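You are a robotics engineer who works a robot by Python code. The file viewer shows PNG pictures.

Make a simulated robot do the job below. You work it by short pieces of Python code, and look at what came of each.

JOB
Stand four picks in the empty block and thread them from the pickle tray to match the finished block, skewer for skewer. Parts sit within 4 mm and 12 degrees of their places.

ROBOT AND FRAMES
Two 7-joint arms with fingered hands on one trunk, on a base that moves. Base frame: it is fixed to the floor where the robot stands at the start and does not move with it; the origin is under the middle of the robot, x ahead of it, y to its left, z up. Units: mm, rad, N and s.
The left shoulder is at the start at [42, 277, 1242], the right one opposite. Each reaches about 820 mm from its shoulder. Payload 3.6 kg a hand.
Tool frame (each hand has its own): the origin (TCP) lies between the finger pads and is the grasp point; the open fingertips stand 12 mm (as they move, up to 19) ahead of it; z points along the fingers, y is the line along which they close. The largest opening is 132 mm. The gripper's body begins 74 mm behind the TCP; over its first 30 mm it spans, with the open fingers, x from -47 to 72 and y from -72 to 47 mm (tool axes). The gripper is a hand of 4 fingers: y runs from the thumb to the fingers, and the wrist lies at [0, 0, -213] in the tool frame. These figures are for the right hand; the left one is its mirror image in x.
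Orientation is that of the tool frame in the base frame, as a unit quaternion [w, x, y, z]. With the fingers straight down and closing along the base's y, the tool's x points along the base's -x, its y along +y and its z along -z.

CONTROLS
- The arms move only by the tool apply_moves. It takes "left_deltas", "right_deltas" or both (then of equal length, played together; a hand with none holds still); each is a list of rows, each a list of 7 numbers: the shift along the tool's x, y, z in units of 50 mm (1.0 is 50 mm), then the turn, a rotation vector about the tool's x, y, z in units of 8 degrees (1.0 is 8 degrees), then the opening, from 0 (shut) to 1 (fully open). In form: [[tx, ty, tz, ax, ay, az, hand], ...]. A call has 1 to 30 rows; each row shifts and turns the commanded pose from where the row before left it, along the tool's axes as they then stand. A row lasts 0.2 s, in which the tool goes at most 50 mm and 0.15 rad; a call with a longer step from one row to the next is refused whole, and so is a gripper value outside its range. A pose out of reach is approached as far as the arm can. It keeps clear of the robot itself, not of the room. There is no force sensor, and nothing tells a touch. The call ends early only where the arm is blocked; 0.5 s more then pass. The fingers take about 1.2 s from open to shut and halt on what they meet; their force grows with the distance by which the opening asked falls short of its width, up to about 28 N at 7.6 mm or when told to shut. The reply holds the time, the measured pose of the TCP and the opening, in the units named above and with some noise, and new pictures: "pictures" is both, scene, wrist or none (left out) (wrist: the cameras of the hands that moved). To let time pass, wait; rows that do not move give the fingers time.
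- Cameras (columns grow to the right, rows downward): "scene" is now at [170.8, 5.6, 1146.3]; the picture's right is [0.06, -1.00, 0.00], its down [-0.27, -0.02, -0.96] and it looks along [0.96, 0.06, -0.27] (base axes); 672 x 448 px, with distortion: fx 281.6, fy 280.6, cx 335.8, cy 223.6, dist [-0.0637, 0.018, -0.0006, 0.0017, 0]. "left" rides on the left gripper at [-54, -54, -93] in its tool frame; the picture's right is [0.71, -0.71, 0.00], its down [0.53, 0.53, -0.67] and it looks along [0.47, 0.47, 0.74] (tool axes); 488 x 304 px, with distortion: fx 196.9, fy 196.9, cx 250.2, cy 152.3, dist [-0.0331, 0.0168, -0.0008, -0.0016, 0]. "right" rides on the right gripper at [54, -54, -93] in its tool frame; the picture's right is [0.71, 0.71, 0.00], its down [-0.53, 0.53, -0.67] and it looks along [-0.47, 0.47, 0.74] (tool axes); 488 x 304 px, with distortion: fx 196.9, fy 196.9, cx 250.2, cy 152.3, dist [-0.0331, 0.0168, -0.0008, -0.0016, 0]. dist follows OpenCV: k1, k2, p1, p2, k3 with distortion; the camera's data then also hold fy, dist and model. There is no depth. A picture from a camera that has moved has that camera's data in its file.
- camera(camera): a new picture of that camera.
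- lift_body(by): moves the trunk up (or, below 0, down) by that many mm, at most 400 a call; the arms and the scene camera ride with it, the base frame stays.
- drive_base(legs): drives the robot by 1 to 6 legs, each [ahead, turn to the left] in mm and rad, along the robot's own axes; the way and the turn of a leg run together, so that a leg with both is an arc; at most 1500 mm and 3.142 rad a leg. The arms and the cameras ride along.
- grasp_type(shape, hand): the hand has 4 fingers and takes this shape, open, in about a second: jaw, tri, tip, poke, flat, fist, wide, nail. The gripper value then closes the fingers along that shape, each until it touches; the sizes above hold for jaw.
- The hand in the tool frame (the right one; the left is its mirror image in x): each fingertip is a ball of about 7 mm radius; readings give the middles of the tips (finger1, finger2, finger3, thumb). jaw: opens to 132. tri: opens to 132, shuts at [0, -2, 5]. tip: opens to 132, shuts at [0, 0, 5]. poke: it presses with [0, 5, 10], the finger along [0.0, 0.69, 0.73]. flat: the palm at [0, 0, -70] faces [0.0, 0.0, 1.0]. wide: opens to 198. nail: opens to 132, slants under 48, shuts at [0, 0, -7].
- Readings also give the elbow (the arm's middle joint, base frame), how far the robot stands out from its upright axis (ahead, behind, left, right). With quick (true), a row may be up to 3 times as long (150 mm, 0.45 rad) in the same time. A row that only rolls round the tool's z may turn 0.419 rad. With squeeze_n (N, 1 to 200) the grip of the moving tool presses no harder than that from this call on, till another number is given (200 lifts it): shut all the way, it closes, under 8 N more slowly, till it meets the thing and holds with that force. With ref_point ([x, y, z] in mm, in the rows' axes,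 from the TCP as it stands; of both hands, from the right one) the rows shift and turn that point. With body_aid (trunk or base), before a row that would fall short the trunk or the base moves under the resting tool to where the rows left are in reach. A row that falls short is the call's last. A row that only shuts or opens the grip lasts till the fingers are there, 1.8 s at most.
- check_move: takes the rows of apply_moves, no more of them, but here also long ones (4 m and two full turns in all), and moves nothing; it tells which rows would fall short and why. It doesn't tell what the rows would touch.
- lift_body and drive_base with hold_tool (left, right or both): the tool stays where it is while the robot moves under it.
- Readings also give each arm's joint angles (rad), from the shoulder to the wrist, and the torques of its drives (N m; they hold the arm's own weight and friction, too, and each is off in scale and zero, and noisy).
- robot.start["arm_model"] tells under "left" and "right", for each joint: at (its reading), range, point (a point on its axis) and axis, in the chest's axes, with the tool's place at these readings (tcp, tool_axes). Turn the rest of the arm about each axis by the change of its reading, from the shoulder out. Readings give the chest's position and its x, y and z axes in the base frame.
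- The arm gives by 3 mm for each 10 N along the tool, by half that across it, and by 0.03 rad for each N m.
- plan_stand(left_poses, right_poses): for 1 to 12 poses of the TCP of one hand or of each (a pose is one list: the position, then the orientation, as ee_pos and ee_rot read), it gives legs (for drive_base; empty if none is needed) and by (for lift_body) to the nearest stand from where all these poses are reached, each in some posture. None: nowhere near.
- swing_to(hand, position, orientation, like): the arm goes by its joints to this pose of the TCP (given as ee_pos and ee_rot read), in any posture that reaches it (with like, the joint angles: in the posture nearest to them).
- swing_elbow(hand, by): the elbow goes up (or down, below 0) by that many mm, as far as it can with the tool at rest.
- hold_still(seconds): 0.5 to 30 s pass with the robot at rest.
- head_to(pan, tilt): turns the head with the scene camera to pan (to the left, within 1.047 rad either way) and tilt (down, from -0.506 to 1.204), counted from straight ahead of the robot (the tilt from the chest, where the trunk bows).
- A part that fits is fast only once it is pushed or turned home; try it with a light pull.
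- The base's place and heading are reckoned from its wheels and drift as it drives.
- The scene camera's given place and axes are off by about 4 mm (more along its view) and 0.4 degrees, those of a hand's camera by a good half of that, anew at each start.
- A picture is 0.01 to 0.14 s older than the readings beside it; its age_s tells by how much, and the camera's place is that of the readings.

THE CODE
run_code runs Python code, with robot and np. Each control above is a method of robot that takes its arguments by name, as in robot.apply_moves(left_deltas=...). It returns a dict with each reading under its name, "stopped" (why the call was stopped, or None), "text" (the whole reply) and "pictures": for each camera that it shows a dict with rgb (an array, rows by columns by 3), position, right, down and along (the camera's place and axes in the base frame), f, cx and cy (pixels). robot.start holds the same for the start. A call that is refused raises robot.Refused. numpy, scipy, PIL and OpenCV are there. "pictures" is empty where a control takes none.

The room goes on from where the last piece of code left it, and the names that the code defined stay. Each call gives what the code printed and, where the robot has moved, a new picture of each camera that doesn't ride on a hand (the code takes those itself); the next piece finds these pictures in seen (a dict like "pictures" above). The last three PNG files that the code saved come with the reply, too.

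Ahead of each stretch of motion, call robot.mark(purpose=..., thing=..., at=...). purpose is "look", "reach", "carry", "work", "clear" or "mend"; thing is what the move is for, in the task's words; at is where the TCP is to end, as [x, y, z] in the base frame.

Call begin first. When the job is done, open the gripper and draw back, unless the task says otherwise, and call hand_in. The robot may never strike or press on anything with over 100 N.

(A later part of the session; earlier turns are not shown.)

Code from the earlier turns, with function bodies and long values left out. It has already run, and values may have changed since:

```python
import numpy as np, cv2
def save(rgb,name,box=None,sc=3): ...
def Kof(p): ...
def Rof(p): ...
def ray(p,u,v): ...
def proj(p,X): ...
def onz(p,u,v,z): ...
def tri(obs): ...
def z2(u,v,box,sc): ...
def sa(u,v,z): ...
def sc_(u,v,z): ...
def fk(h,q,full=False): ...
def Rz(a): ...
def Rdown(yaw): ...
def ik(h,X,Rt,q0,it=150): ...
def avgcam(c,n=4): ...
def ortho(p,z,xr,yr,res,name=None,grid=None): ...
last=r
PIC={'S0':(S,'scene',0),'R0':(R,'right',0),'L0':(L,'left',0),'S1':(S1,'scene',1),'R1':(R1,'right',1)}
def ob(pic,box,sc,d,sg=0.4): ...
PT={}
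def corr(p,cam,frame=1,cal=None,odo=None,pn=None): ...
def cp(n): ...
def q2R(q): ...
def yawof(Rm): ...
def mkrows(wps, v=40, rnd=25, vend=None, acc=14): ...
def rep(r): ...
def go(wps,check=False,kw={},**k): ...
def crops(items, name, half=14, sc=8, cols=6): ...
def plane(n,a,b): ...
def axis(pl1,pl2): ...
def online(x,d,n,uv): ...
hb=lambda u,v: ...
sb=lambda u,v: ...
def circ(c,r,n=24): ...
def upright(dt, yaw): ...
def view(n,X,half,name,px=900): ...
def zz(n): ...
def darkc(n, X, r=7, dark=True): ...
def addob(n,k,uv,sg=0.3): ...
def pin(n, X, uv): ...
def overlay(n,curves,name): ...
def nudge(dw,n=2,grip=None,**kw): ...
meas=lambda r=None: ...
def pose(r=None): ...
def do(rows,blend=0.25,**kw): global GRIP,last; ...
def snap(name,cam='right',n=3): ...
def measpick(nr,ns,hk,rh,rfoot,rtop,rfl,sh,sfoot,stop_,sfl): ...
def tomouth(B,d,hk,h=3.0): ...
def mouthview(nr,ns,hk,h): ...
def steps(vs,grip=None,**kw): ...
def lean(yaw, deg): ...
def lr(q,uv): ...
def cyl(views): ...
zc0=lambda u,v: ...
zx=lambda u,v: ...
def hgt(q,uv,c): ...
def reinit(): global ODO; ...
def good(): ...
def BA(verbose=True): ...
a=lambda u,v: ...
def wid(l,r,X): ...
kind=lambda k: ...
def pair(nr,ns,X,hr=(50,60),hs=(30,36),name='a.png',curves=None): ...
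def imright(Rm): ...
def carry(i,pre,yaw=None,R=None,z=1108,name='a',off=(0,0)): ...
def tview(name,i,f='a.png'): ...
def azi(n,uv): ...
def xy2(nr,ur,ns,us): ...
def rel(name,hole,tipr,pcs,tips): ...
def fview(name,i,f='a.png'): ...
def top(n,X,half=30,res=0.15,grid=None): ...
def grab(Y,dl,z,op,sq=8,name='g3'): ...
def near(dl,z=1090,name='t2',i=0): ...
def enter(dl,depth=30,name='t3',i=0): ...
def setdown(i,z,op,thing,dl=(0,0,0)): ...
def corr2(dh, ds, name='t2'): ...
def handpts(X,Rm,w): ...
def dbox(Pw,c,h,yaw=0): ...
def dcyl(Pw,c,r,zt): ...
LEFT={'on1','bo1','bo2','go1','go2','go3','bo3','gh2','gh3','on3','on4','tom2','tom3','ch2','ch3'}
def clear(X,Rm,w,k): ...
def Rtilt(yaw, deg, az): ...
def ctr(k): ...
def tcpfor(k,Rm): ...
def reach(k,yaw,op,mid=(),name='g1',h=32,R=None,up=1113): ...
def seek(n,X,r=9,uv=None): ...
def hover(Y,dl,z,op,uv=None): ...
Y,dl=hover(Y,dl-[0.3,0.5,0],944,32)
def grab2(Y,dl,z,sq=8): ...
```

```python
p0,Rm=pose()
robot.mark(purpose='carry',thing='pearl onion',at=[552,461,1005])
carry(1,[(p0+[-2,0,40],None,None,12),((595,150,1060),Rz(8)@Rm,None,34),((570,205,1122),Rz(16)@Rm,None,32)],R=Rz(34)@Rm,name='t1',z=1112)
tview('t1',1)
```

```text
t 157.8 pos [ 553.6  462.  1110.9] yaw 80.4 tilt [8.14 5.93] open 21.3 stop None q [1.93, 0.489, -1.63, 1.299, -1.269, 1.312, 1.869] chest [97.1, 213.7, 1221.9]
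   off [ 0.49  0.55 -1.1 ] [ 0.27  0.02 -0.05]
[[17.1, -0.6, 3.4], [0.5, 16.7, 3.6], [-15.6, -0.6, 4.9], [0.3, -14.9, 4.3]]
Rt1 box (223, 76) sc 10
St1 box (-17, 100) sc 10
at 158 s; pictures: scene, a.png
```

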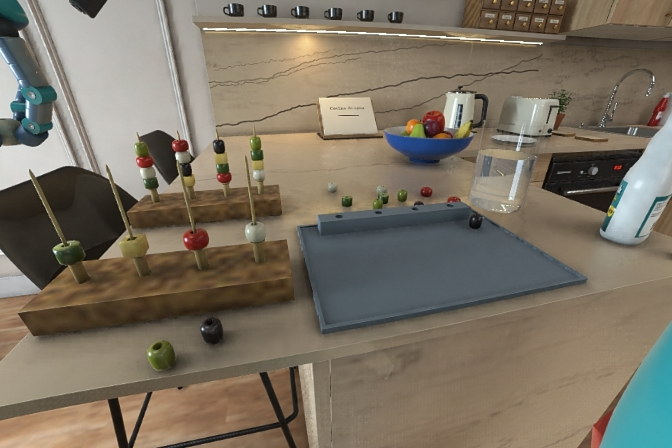

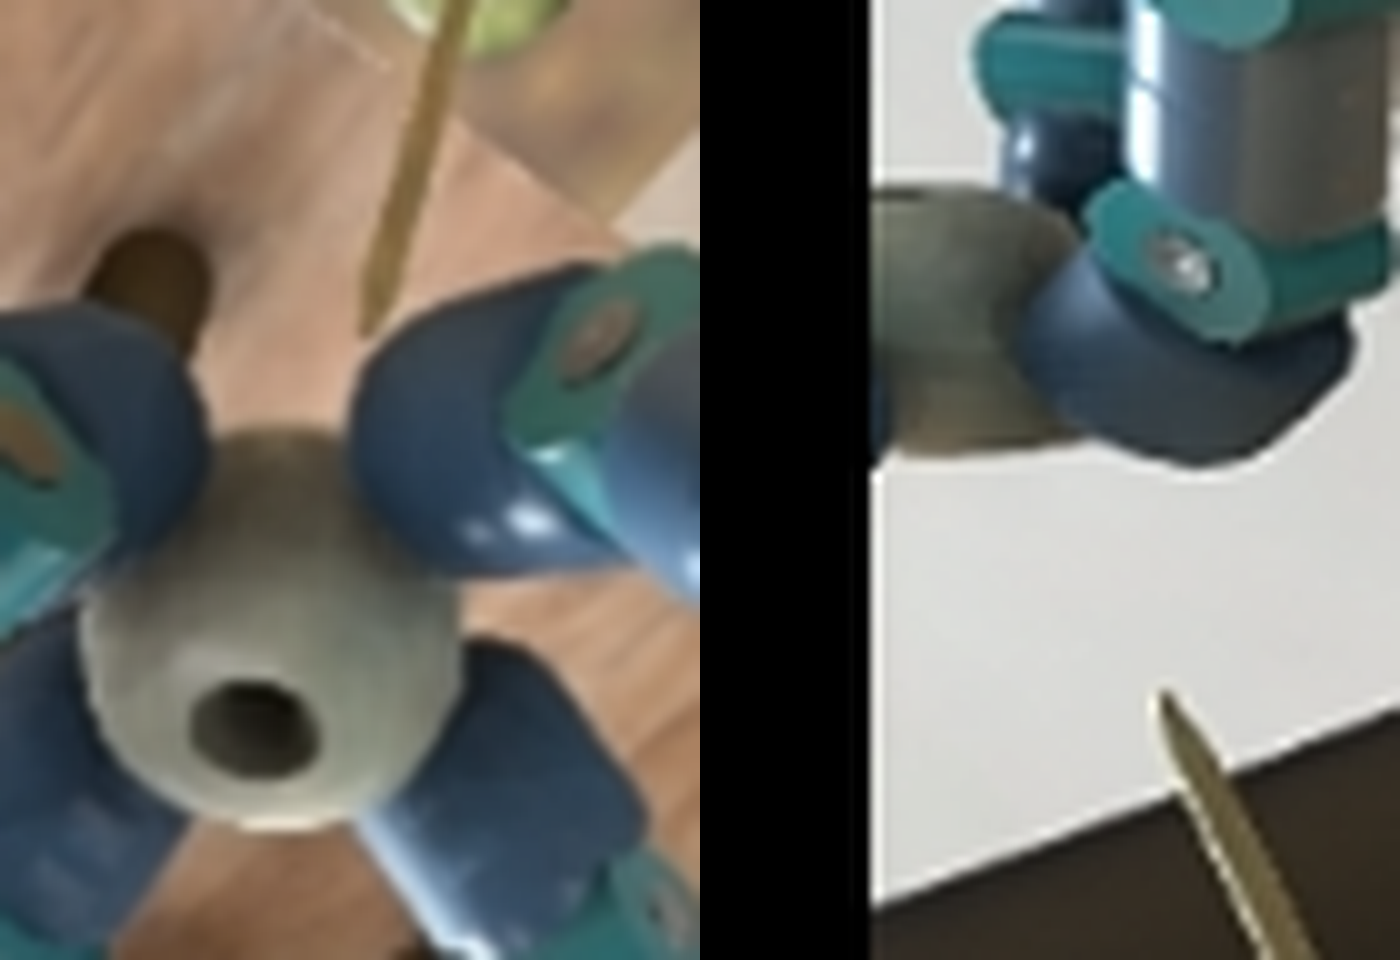

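```python
dl=rel('t1',(271,620),(367,336),(955,375),(1163,692))
near(dl,1091)
```

```text
piece [554.78 466.46] z(hand top, scene mid) [1100.93 1098.32] tip [555.14 462.95] [1069.   1069.35] piece-tcp(tool) [-3.29  0.86 10.45] shift [ 0.36 -3.51]
t 159.1 pos [ 553.6  458.4 1090.2] yaw 80.8 tilt [8.1 5.8] open 21.0 stop None q [1.902, 0.494, -1.648, 1.335, -1.295, 1.276, 1.885] chest [97.2, 213.7, 1221.8]
   off [-0.1  0.2 -0.8] [0.01 0.01 0.36]
Rt2 box (220, 74) sc 10
St2 box (-1, 122) sc 10
at 159 s; pictures: scene, a.png
```

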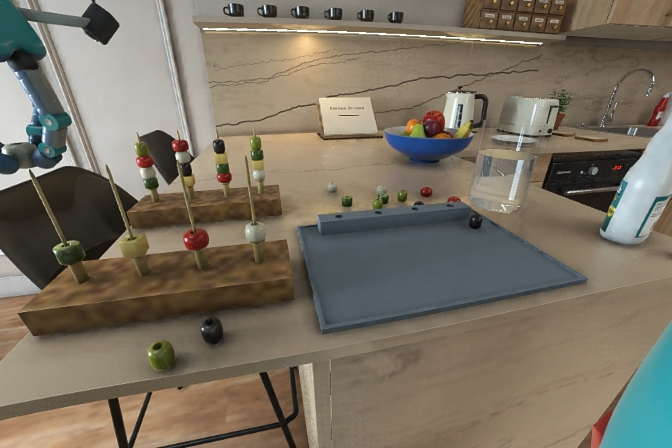

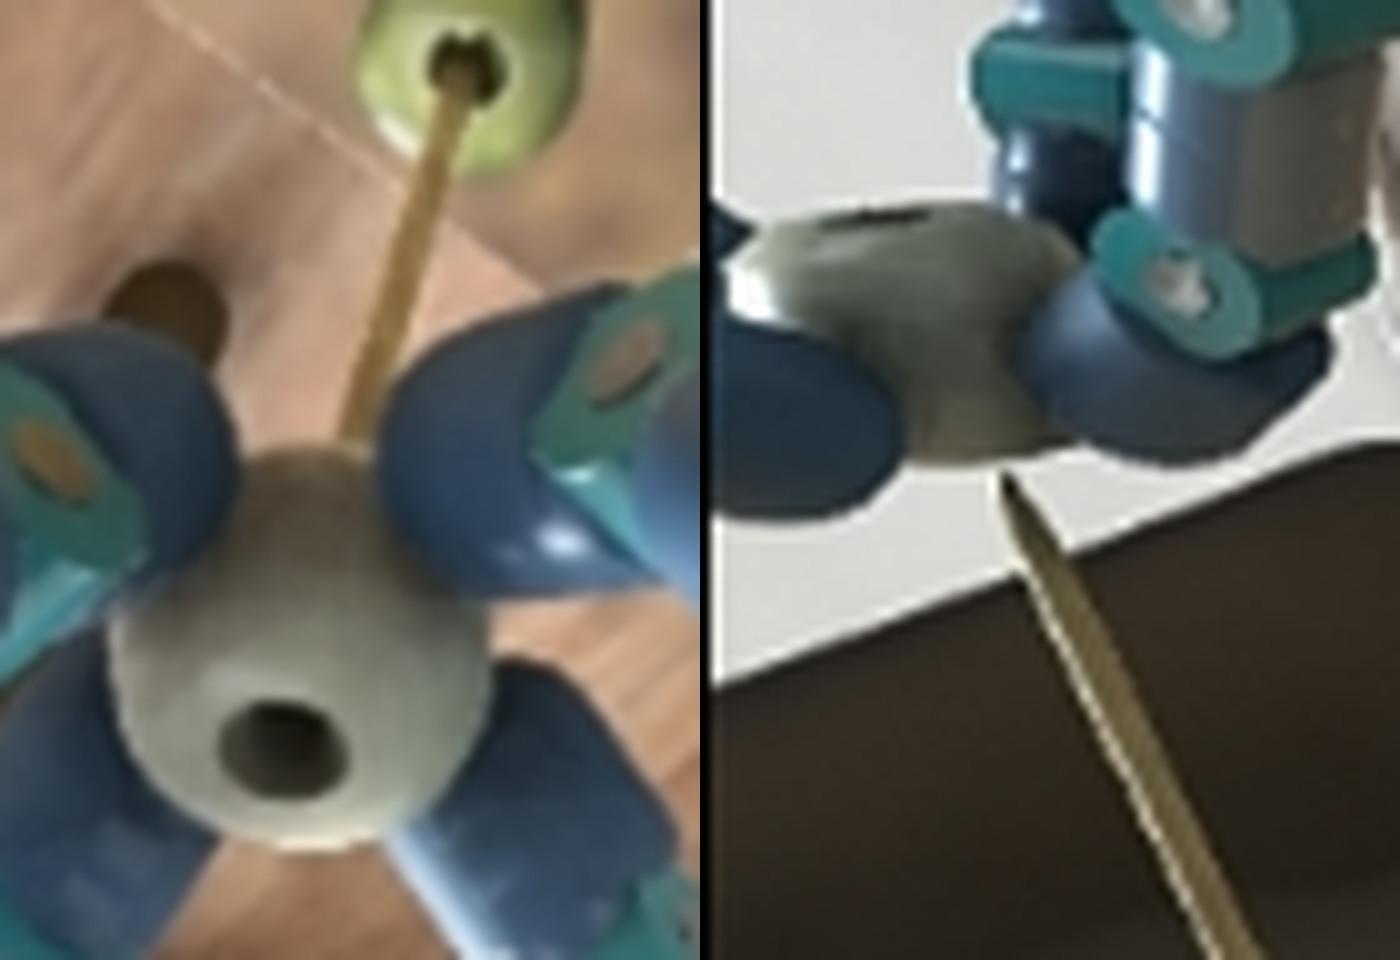

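```python
enter([0,0,0],31)
```

```text
t 160.8 pos [ 553.9  458.1 1059.5] yaw 80.8 tilt [8.1 5.8] open 20.7 stop None q [1.861, 0.482, -1.674, 1.354, -1.335, 1.225, 1.911] chest [97.1, 213.8, 1221.8]
   off [ 0.22 -0.15 -0.3 ] [0.01 0.01 0.27]
Rt3 box (221, 77) sc 10
St3 box (14, 152) sc 10
at 161 s; pictures: scene, a.png
```

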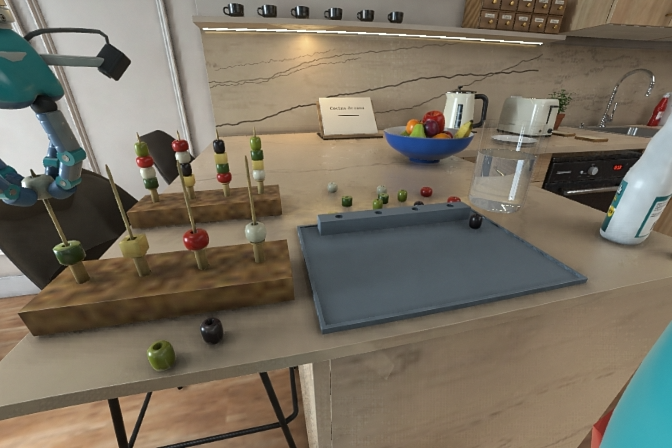

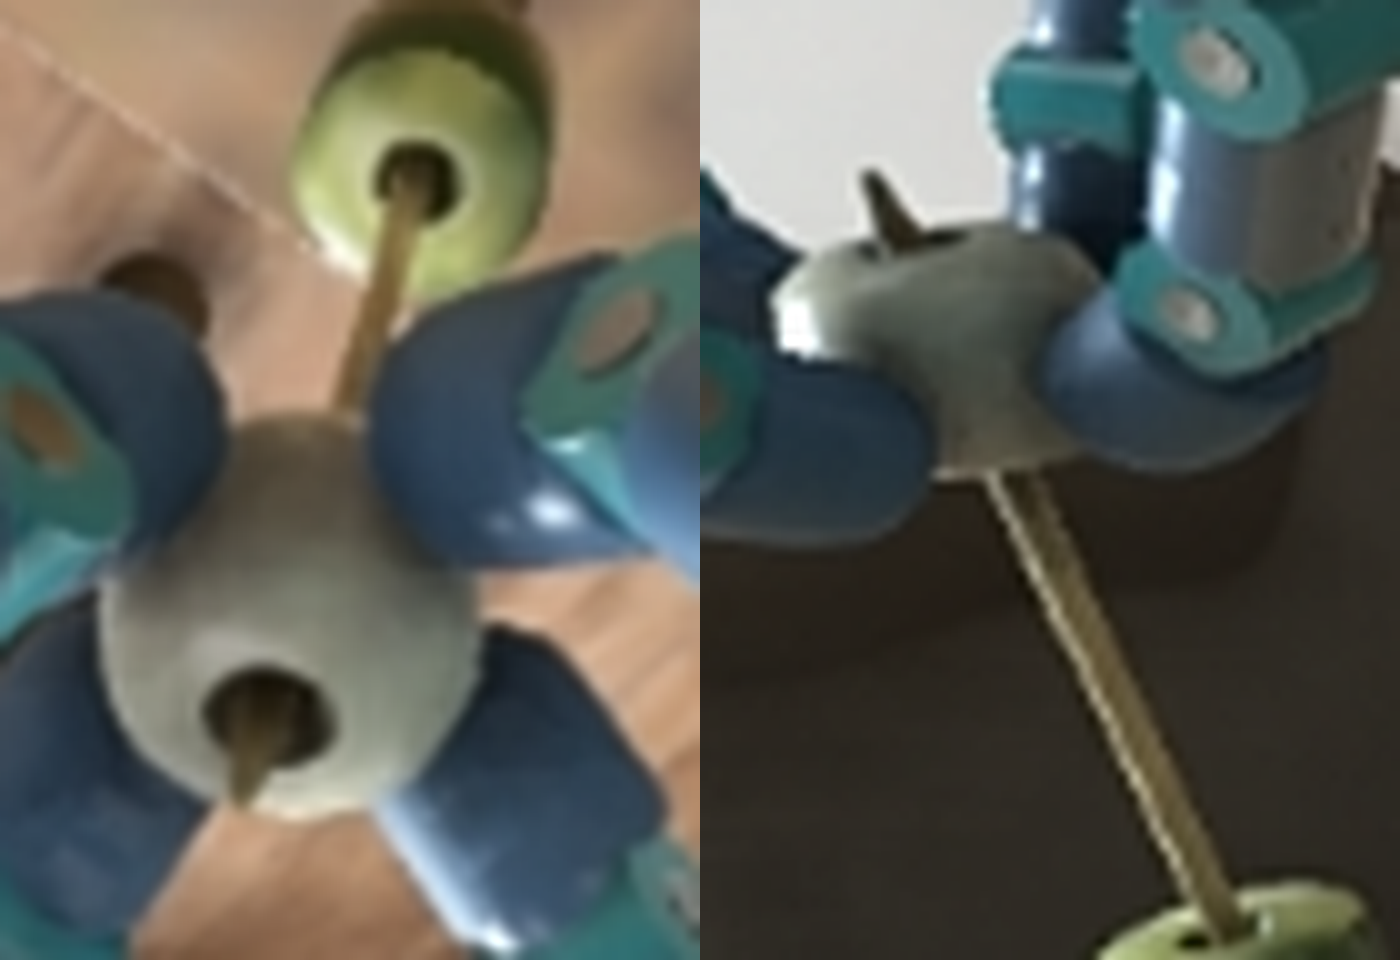

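```python
setdown(1,1007,34,'pearl onion');LEFT.discard('on1')
```

```text
t 162.5 pos [ 553.7  457.8 1005.4] yaw 80.8 tilt [8.1 5.8] open 20.8 stop None q [1.784, 0.44, -1.721, 1.353, -1.403, 1.145, 1.946] chest [97.1, 213.7, 1221.9]
   off [-0.03 -0.41 -1.6 ] [0.01 0.01 0.2 ]
t 163.7 pos [ 553.9  457.9 1005.5] yaw 80.8 tilt [8.04 6.05] open 34.0 stop None q [1.784, 0.44, -1.719, 1.353, -1.403, 1.145, 1.946] chest [97.2, 213.8, 1221.8]
   off [ 0.18 -0.21 -1.1 ] [0.25 0.06 0.17]
Rt4 box (187, 77) sc 6
St4 box (-4, 142) sc 6
at 164 s; pictures: scene, a.png
```

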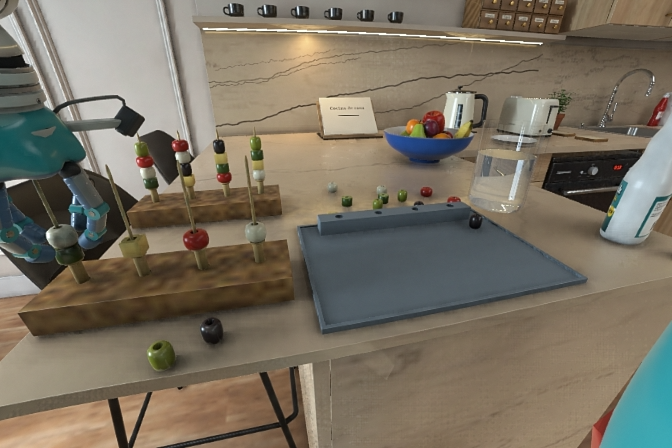

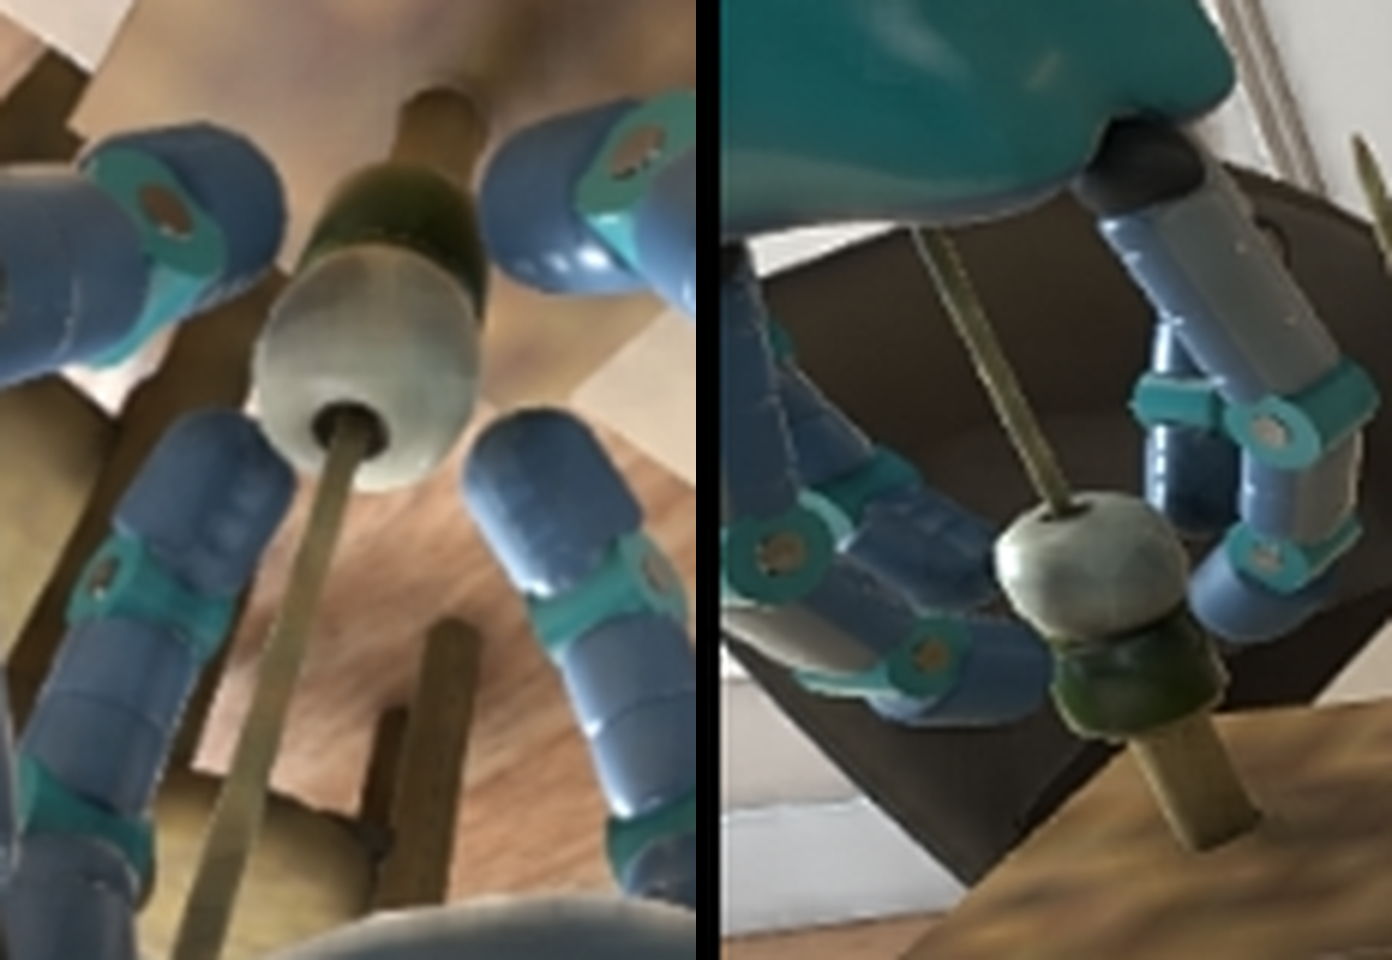

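```python
for y,t in((48,8),(52,8),(55,8),(52,10)):
    Rm=Rtilt(y,t,181);print(y,t,clear(tcpfor('bo1',Rm)+[0,0,1.5],Rm,29,'bo1'))
robot.mark(purpose='reach',thing='black olive',at=[630,-96,929])
reach('bo1',52,29,[((565,195,1112),Rtilt(62,8,195),34,38)],R=Rtilt(52,8,181))
Y,dl=seek('Rg1',PT['bo1']);print(Y,dl)
```

```text
48 8 {'rack': 3.6, 'tray': 3.9, 'counter': 8.1, 'jug': 37.9}
52 8 {'tray': 3.8, 'rack': 4.9, 'counter': 8.0, 'jug': 32.4}
55 8 {'rack': 3.2, 'tray': 3.7, 'counter': 7.9, 'jug': 28.4}
52 10 {'tray': 3.2, 'rack': 5.4, 'counter': 7.4, 'jug': 35.9}
t 169.4 pos [628.4 -96.9 967.3] yaw 52.4 tilt [8.08 0.13] open 29.4 stop None q [1.588, 2.012, -2.061, 2.124, -1.663, 0.96, 1.611] chest [96.8, 213.5, 1221.8]
   off [-1.97 -1.05  0.93] [-0.02 -0.11  0.1 ]
24 [[21.8, 0.7, 4.7], [0.0, 21.9, 6.5], [-21.8, 0.3, 5.1], [-0.5, -22.0, 5.8]]
Rg1 box (202, 55) sc 7
Sg1 box (447, 179) sc 11
[631.33 -95.56 934.37] [ 2.81  1.41 -0.  ]
at 169 s; pictures: scene, a.png
```

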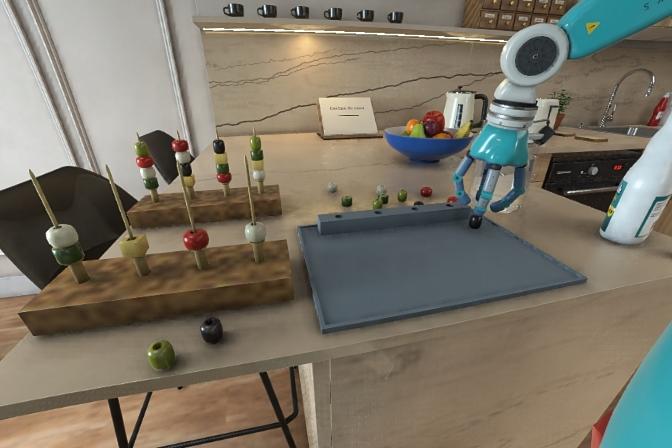

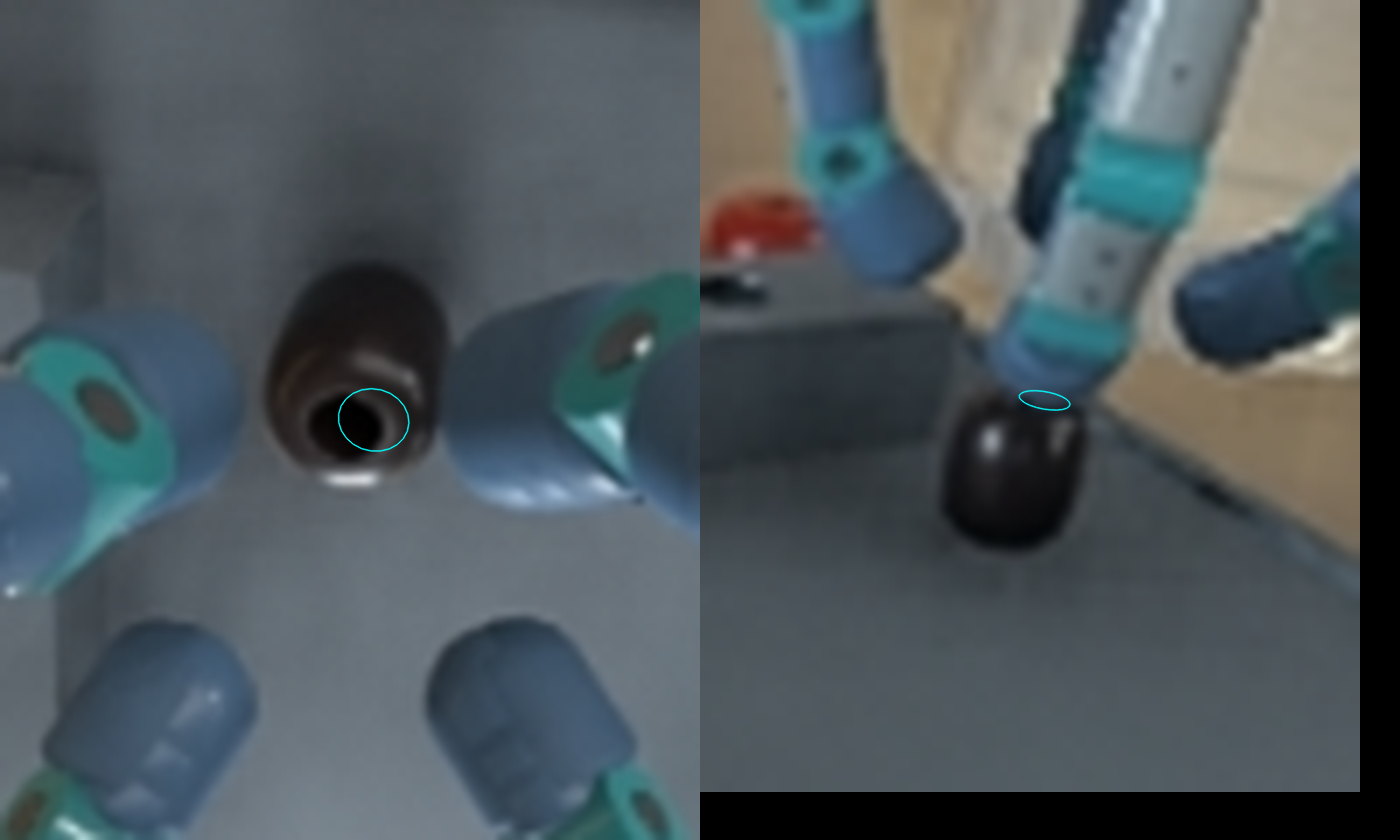

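```python
Y,dl=hover(Y,dl,947,29)
```

```text
t 170.7 pos [631.6 -95.2 947.5] yaw 52.4 tilt [8.08 0.13] open 29.4 stop None q [1.548, 1.96, -2.087, 2.096, -1.689, 0.89, 1.637] chest [96.8, 213.5, 1221.8]
   off [-0.49 -0.18  0.5 ] [-0.02 -0.08  0.08]
[[21.8, 0.7, 4.7], [0.0, 21.9, 6.5], [-21.8, 0.3, 5.1], [-0.5, -22.0, 5.8]]
Rg1 box (205, 70) sc 7
Sg1 box (446, 178) sc 11
[632.4  -95.31 934.37] [ 0.68 -0.05 -0.  ]
at 171 s; pictures: scene, a.png
```

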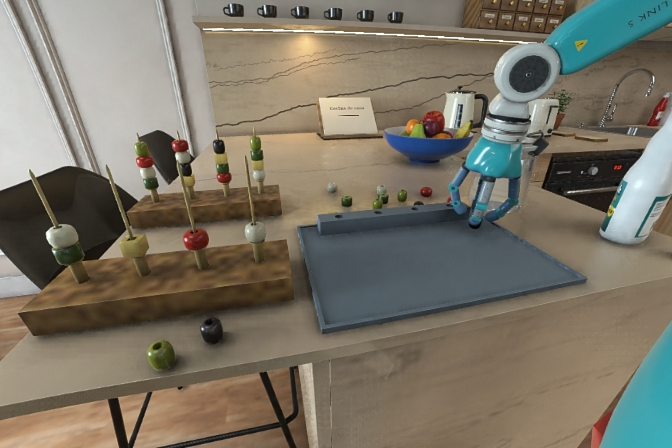

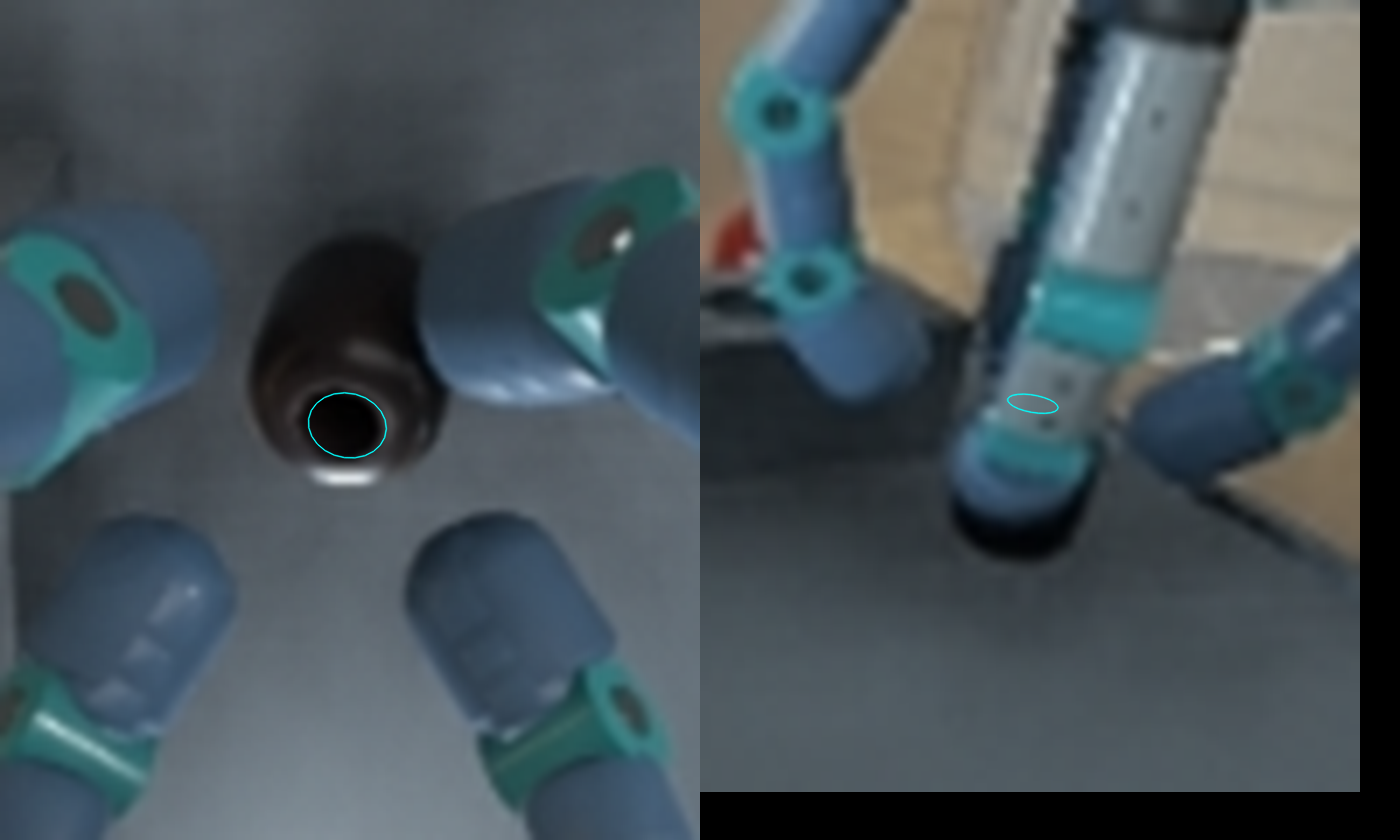

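```python
grab2(Y,dl*0.5,929.5)
```

```text
t 171.7 pos [633.1 -93.9 931.1] yaw 52.4 tilt [8.08 0.13] open 29.4 stop None q [1.51, 1.918, -2.108, 2.077, -1.717, 0.831, 1.669] chest [96.8, 213.5, 1221.8]
   off [0.79 1.19 1.6 ] [-0.01 -0.06  0.06]
t 172.9 pos [632.6 -95.2 929. ] yaw 52.4 tilt [8.08 0.13] open 15.4 stop None q [1.51, 1.918, -2.108, 2.075, -1.717, 0.827, 1.667] chest [96.8, 213.5, 1221.8]
   off [ 0.09 -0.41 -0.9 ] [-0.01 -0.05  0.04]
[[17.1, 0.1, 5.4], [0.2, 14.9, 5.4], [-11.7, -0.1, 4.8], [0.0, -14.3, 5.0]]
Rg2 box (200, 87) sc 7
Rg3 box (200, 88) sc 7
at 173 s; pictures: scene, a.png
```

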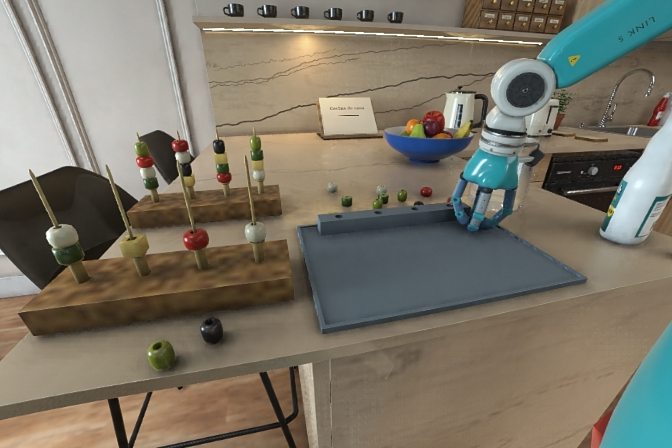

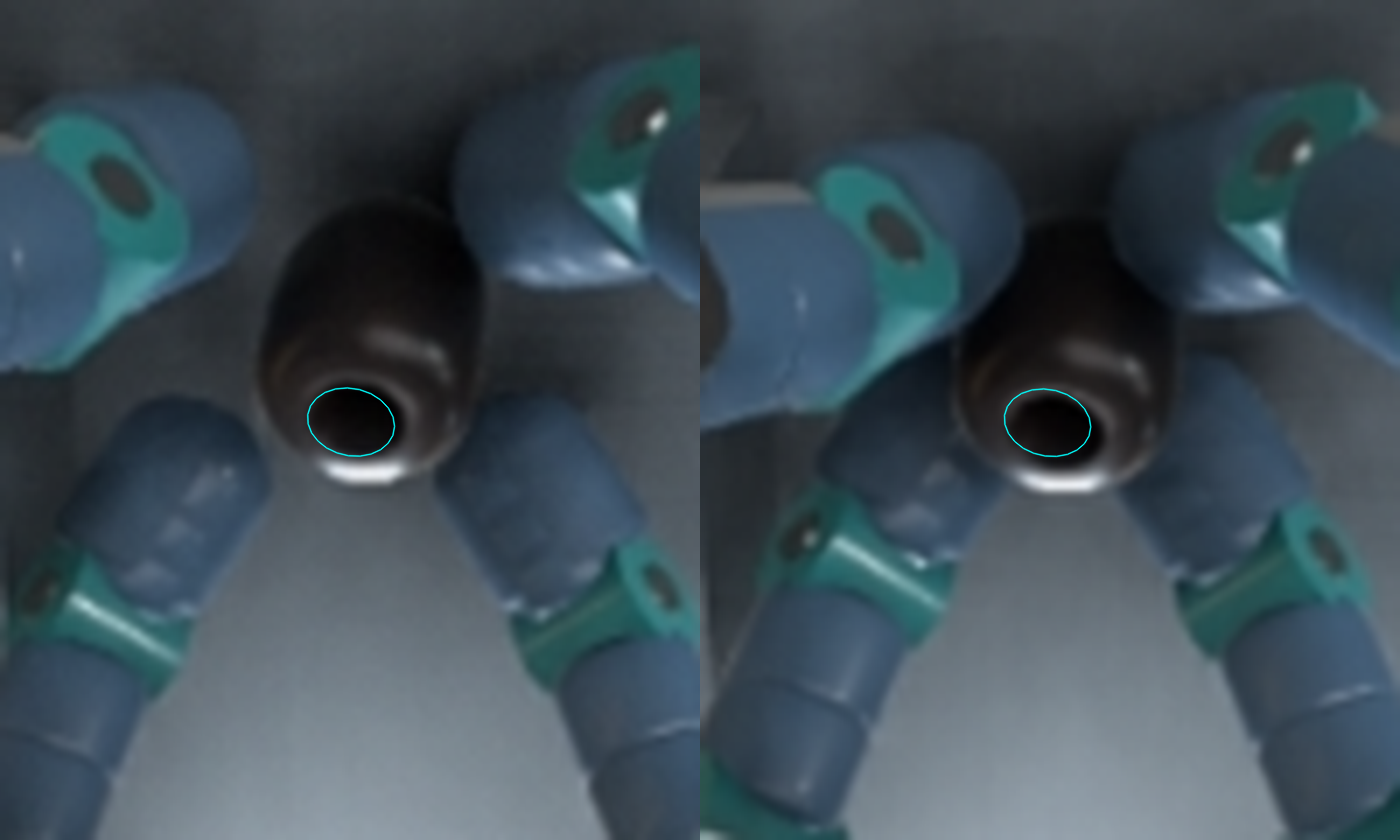

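```python
p0,Rm=pose();LEFT.discard('bo1')
robot.mark(purpose='carry',thing='black olive',at=[554,395,1008])
carry(2,[(p0+[-2,1,40],None,None,12),((595,50,1055),Rz(5)@Rm,None,34),((568,195,1122),Rz(10)@Rm,None,36)],R=Rtilt(72,6.5,201),name='t1',z=1113)
tview('t1',2)
```

```text
t 178.4 pos [ 555.1  393.5 1112.4] yaw 72.1 tilt [6.29 2.44] open 15.3 stop None q [1.92, 0.682, -1.628, 1.545, -1.257, 1.347, 2.047] chest [96.6, 213.7, 1224.0]
   off [ 0.87 -1.82 -0.6 ] [ 0.13 -0.23 -0.1 ]
[[14.5, 0.4, 5.0], [0.3, 14.0, 4.8], [-11.8, 0.4, 4.4], [-0.3, -11.7, 4.8]]
Rt1 box (219, 75) sc 10
St1 box (67, 96) sc 10
at 178 s; pictures: scene, a.png
```

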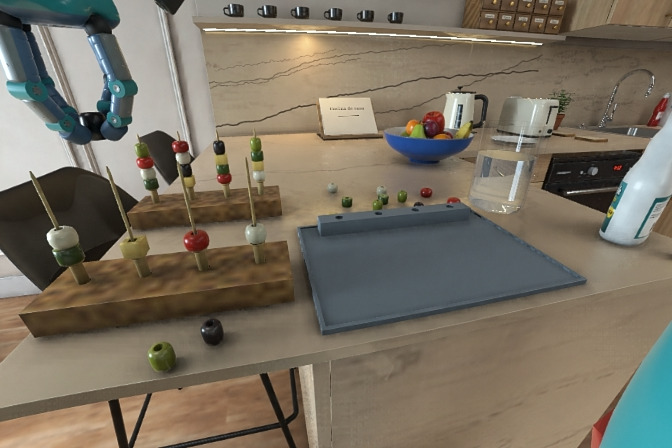

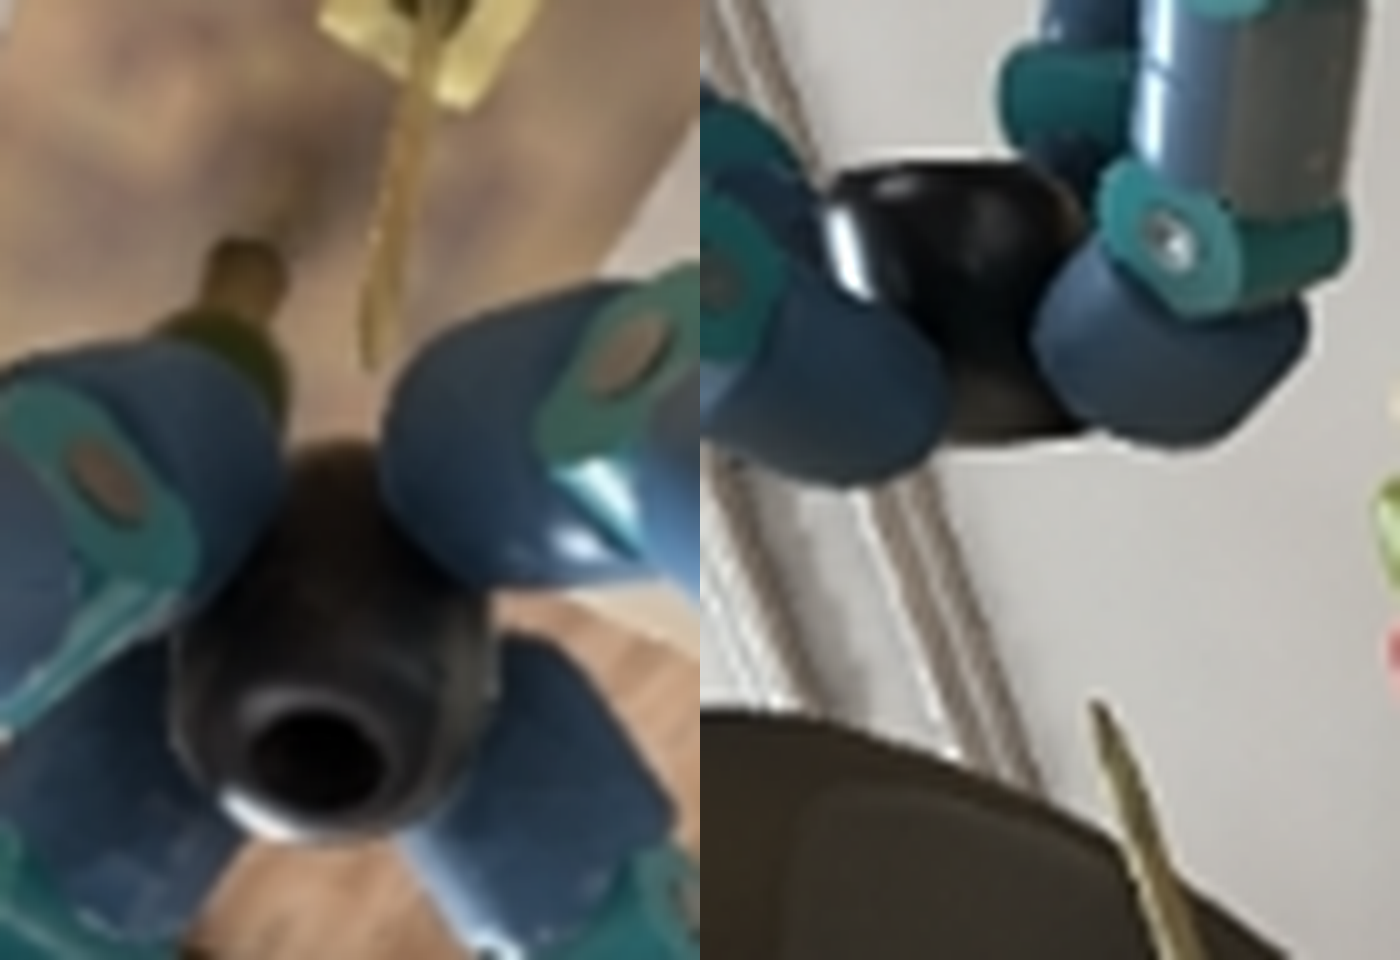

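```python
dl=rel('t1',(334,640),(371,370),(992,365),(1097,702))
near(dl,1091)
```

```text
piece [554.29 394.78] z(hand top, scene mid) [1106.19 1101.17] tip [554.72 395.99] [1070.62 1069.47] piece-tcp(tool) [-0.51  1.73  6.13] shift [0.43 1.2 ]
t 179.7 pos [ 557.8  394.6 1089.7] yaw 72.1 tilt [6.29 2.44] open 15.3 stop None q [1.906, 0.667, -1.669, 1.553, -1.269, 1.297, 2.056] chest [97.2, 213.9, 1221.4]
   off [ 2.73 -1.06 -1.3 ] [ 0.09 -0.17 -0.07]
Rt2 box (217, 74) sc 10
St2 box (74, 117) sc 10
at 180 s; pictures: scene, a.png
```

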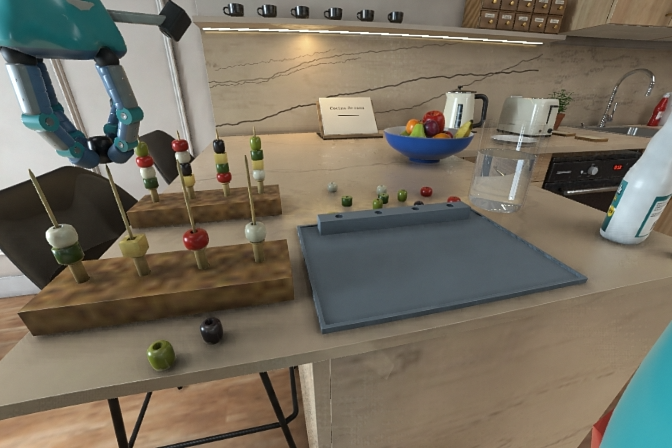

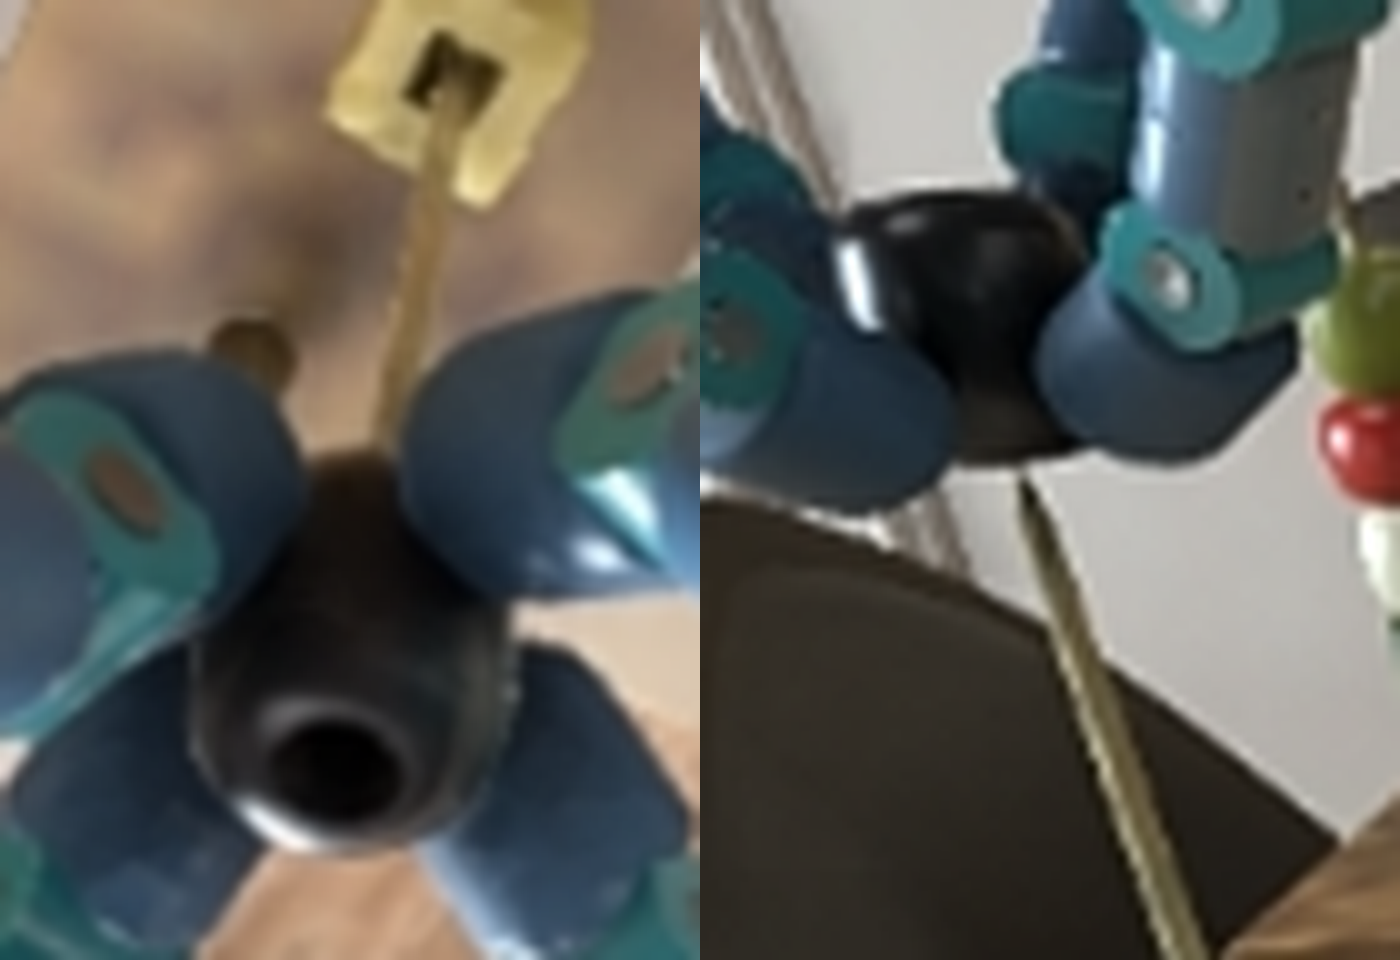

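```python
enter(corr2(-5,-6)*0.6,32)
```

```text
shift [0.15 0.61 0.  ]
t 181.6 pos [ 556.7  396.9 1058.5] yaw 72.1 tilt [6.29 2.44] open 14.5 stop None q [1.862, 0.642, -1.695, 1.557, -1.314, 1.248, 2.079] chest [97.1, 214.0, 1221.5]
   off [ 0.86  1.14 -0.17] [ 0.07 -0.13 -0.05]
Rt3 box (218, 76) sc 10
St3 box (82, 147) sc 10
at 182 s; pictures: scene, a.png
```

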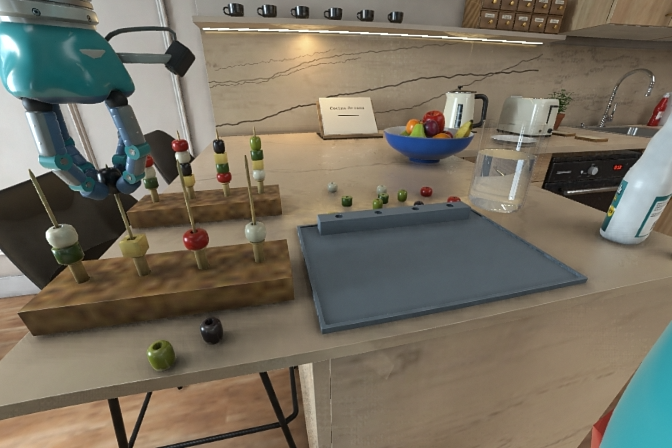

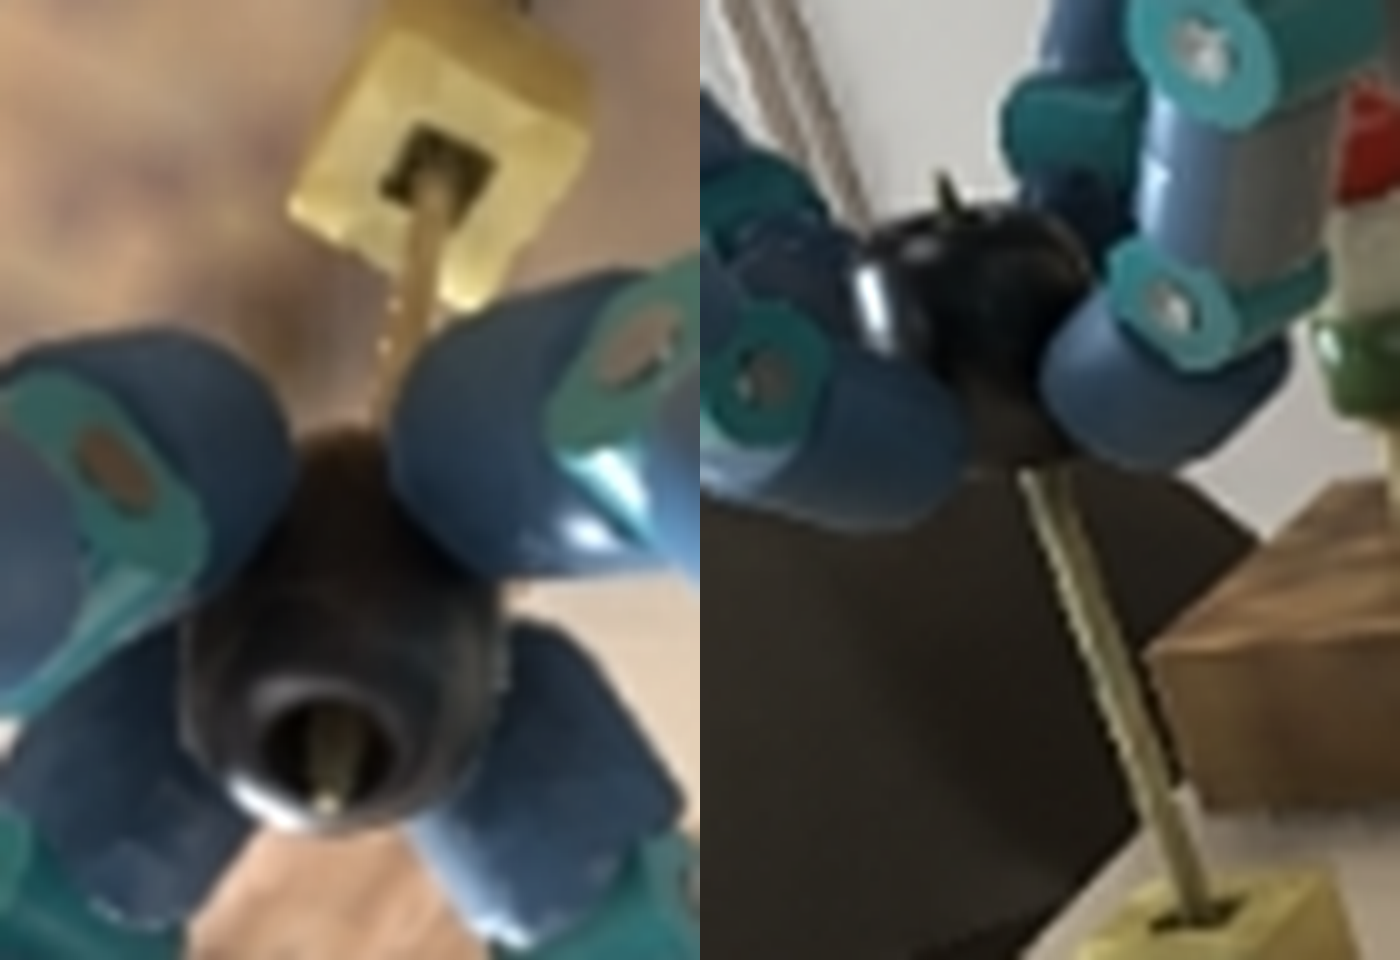

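```python
setdown(2,1008.5,29,'black olive',dl=(0.1,-0.7,0))
```

```text
t 183.1 pos [ 557.8  397.1 1009.1] yaw 72.1 tilt [6.35 2.35] open 14.6 stop None q [1.787, 0.602, -1.737, 1.553, -1.388, 1.173, 2.11] chest [97.2, 214.0, 1221.5]
   off [1.64 1.76 0.6 ] [-0.04 -0.16 -0.05]
t 184.2 pos [ 557.4  396.9 1009.3] yaw 72.1 tilt [6.29 2.44] open 28.7 stop None q [1.789, 0.604, -1.737, 1.555, -1.388, 1.173, 2.112] chest [97.1, 214.1, 1221.5]
   off [0.83 1.12 0.65] [ 0.06 -0.06 -0.03]
Rt4 box (195, 70) sc 6
St4 box (66, 135) sc 6
at 184 s; pictures: scene, a.png
```

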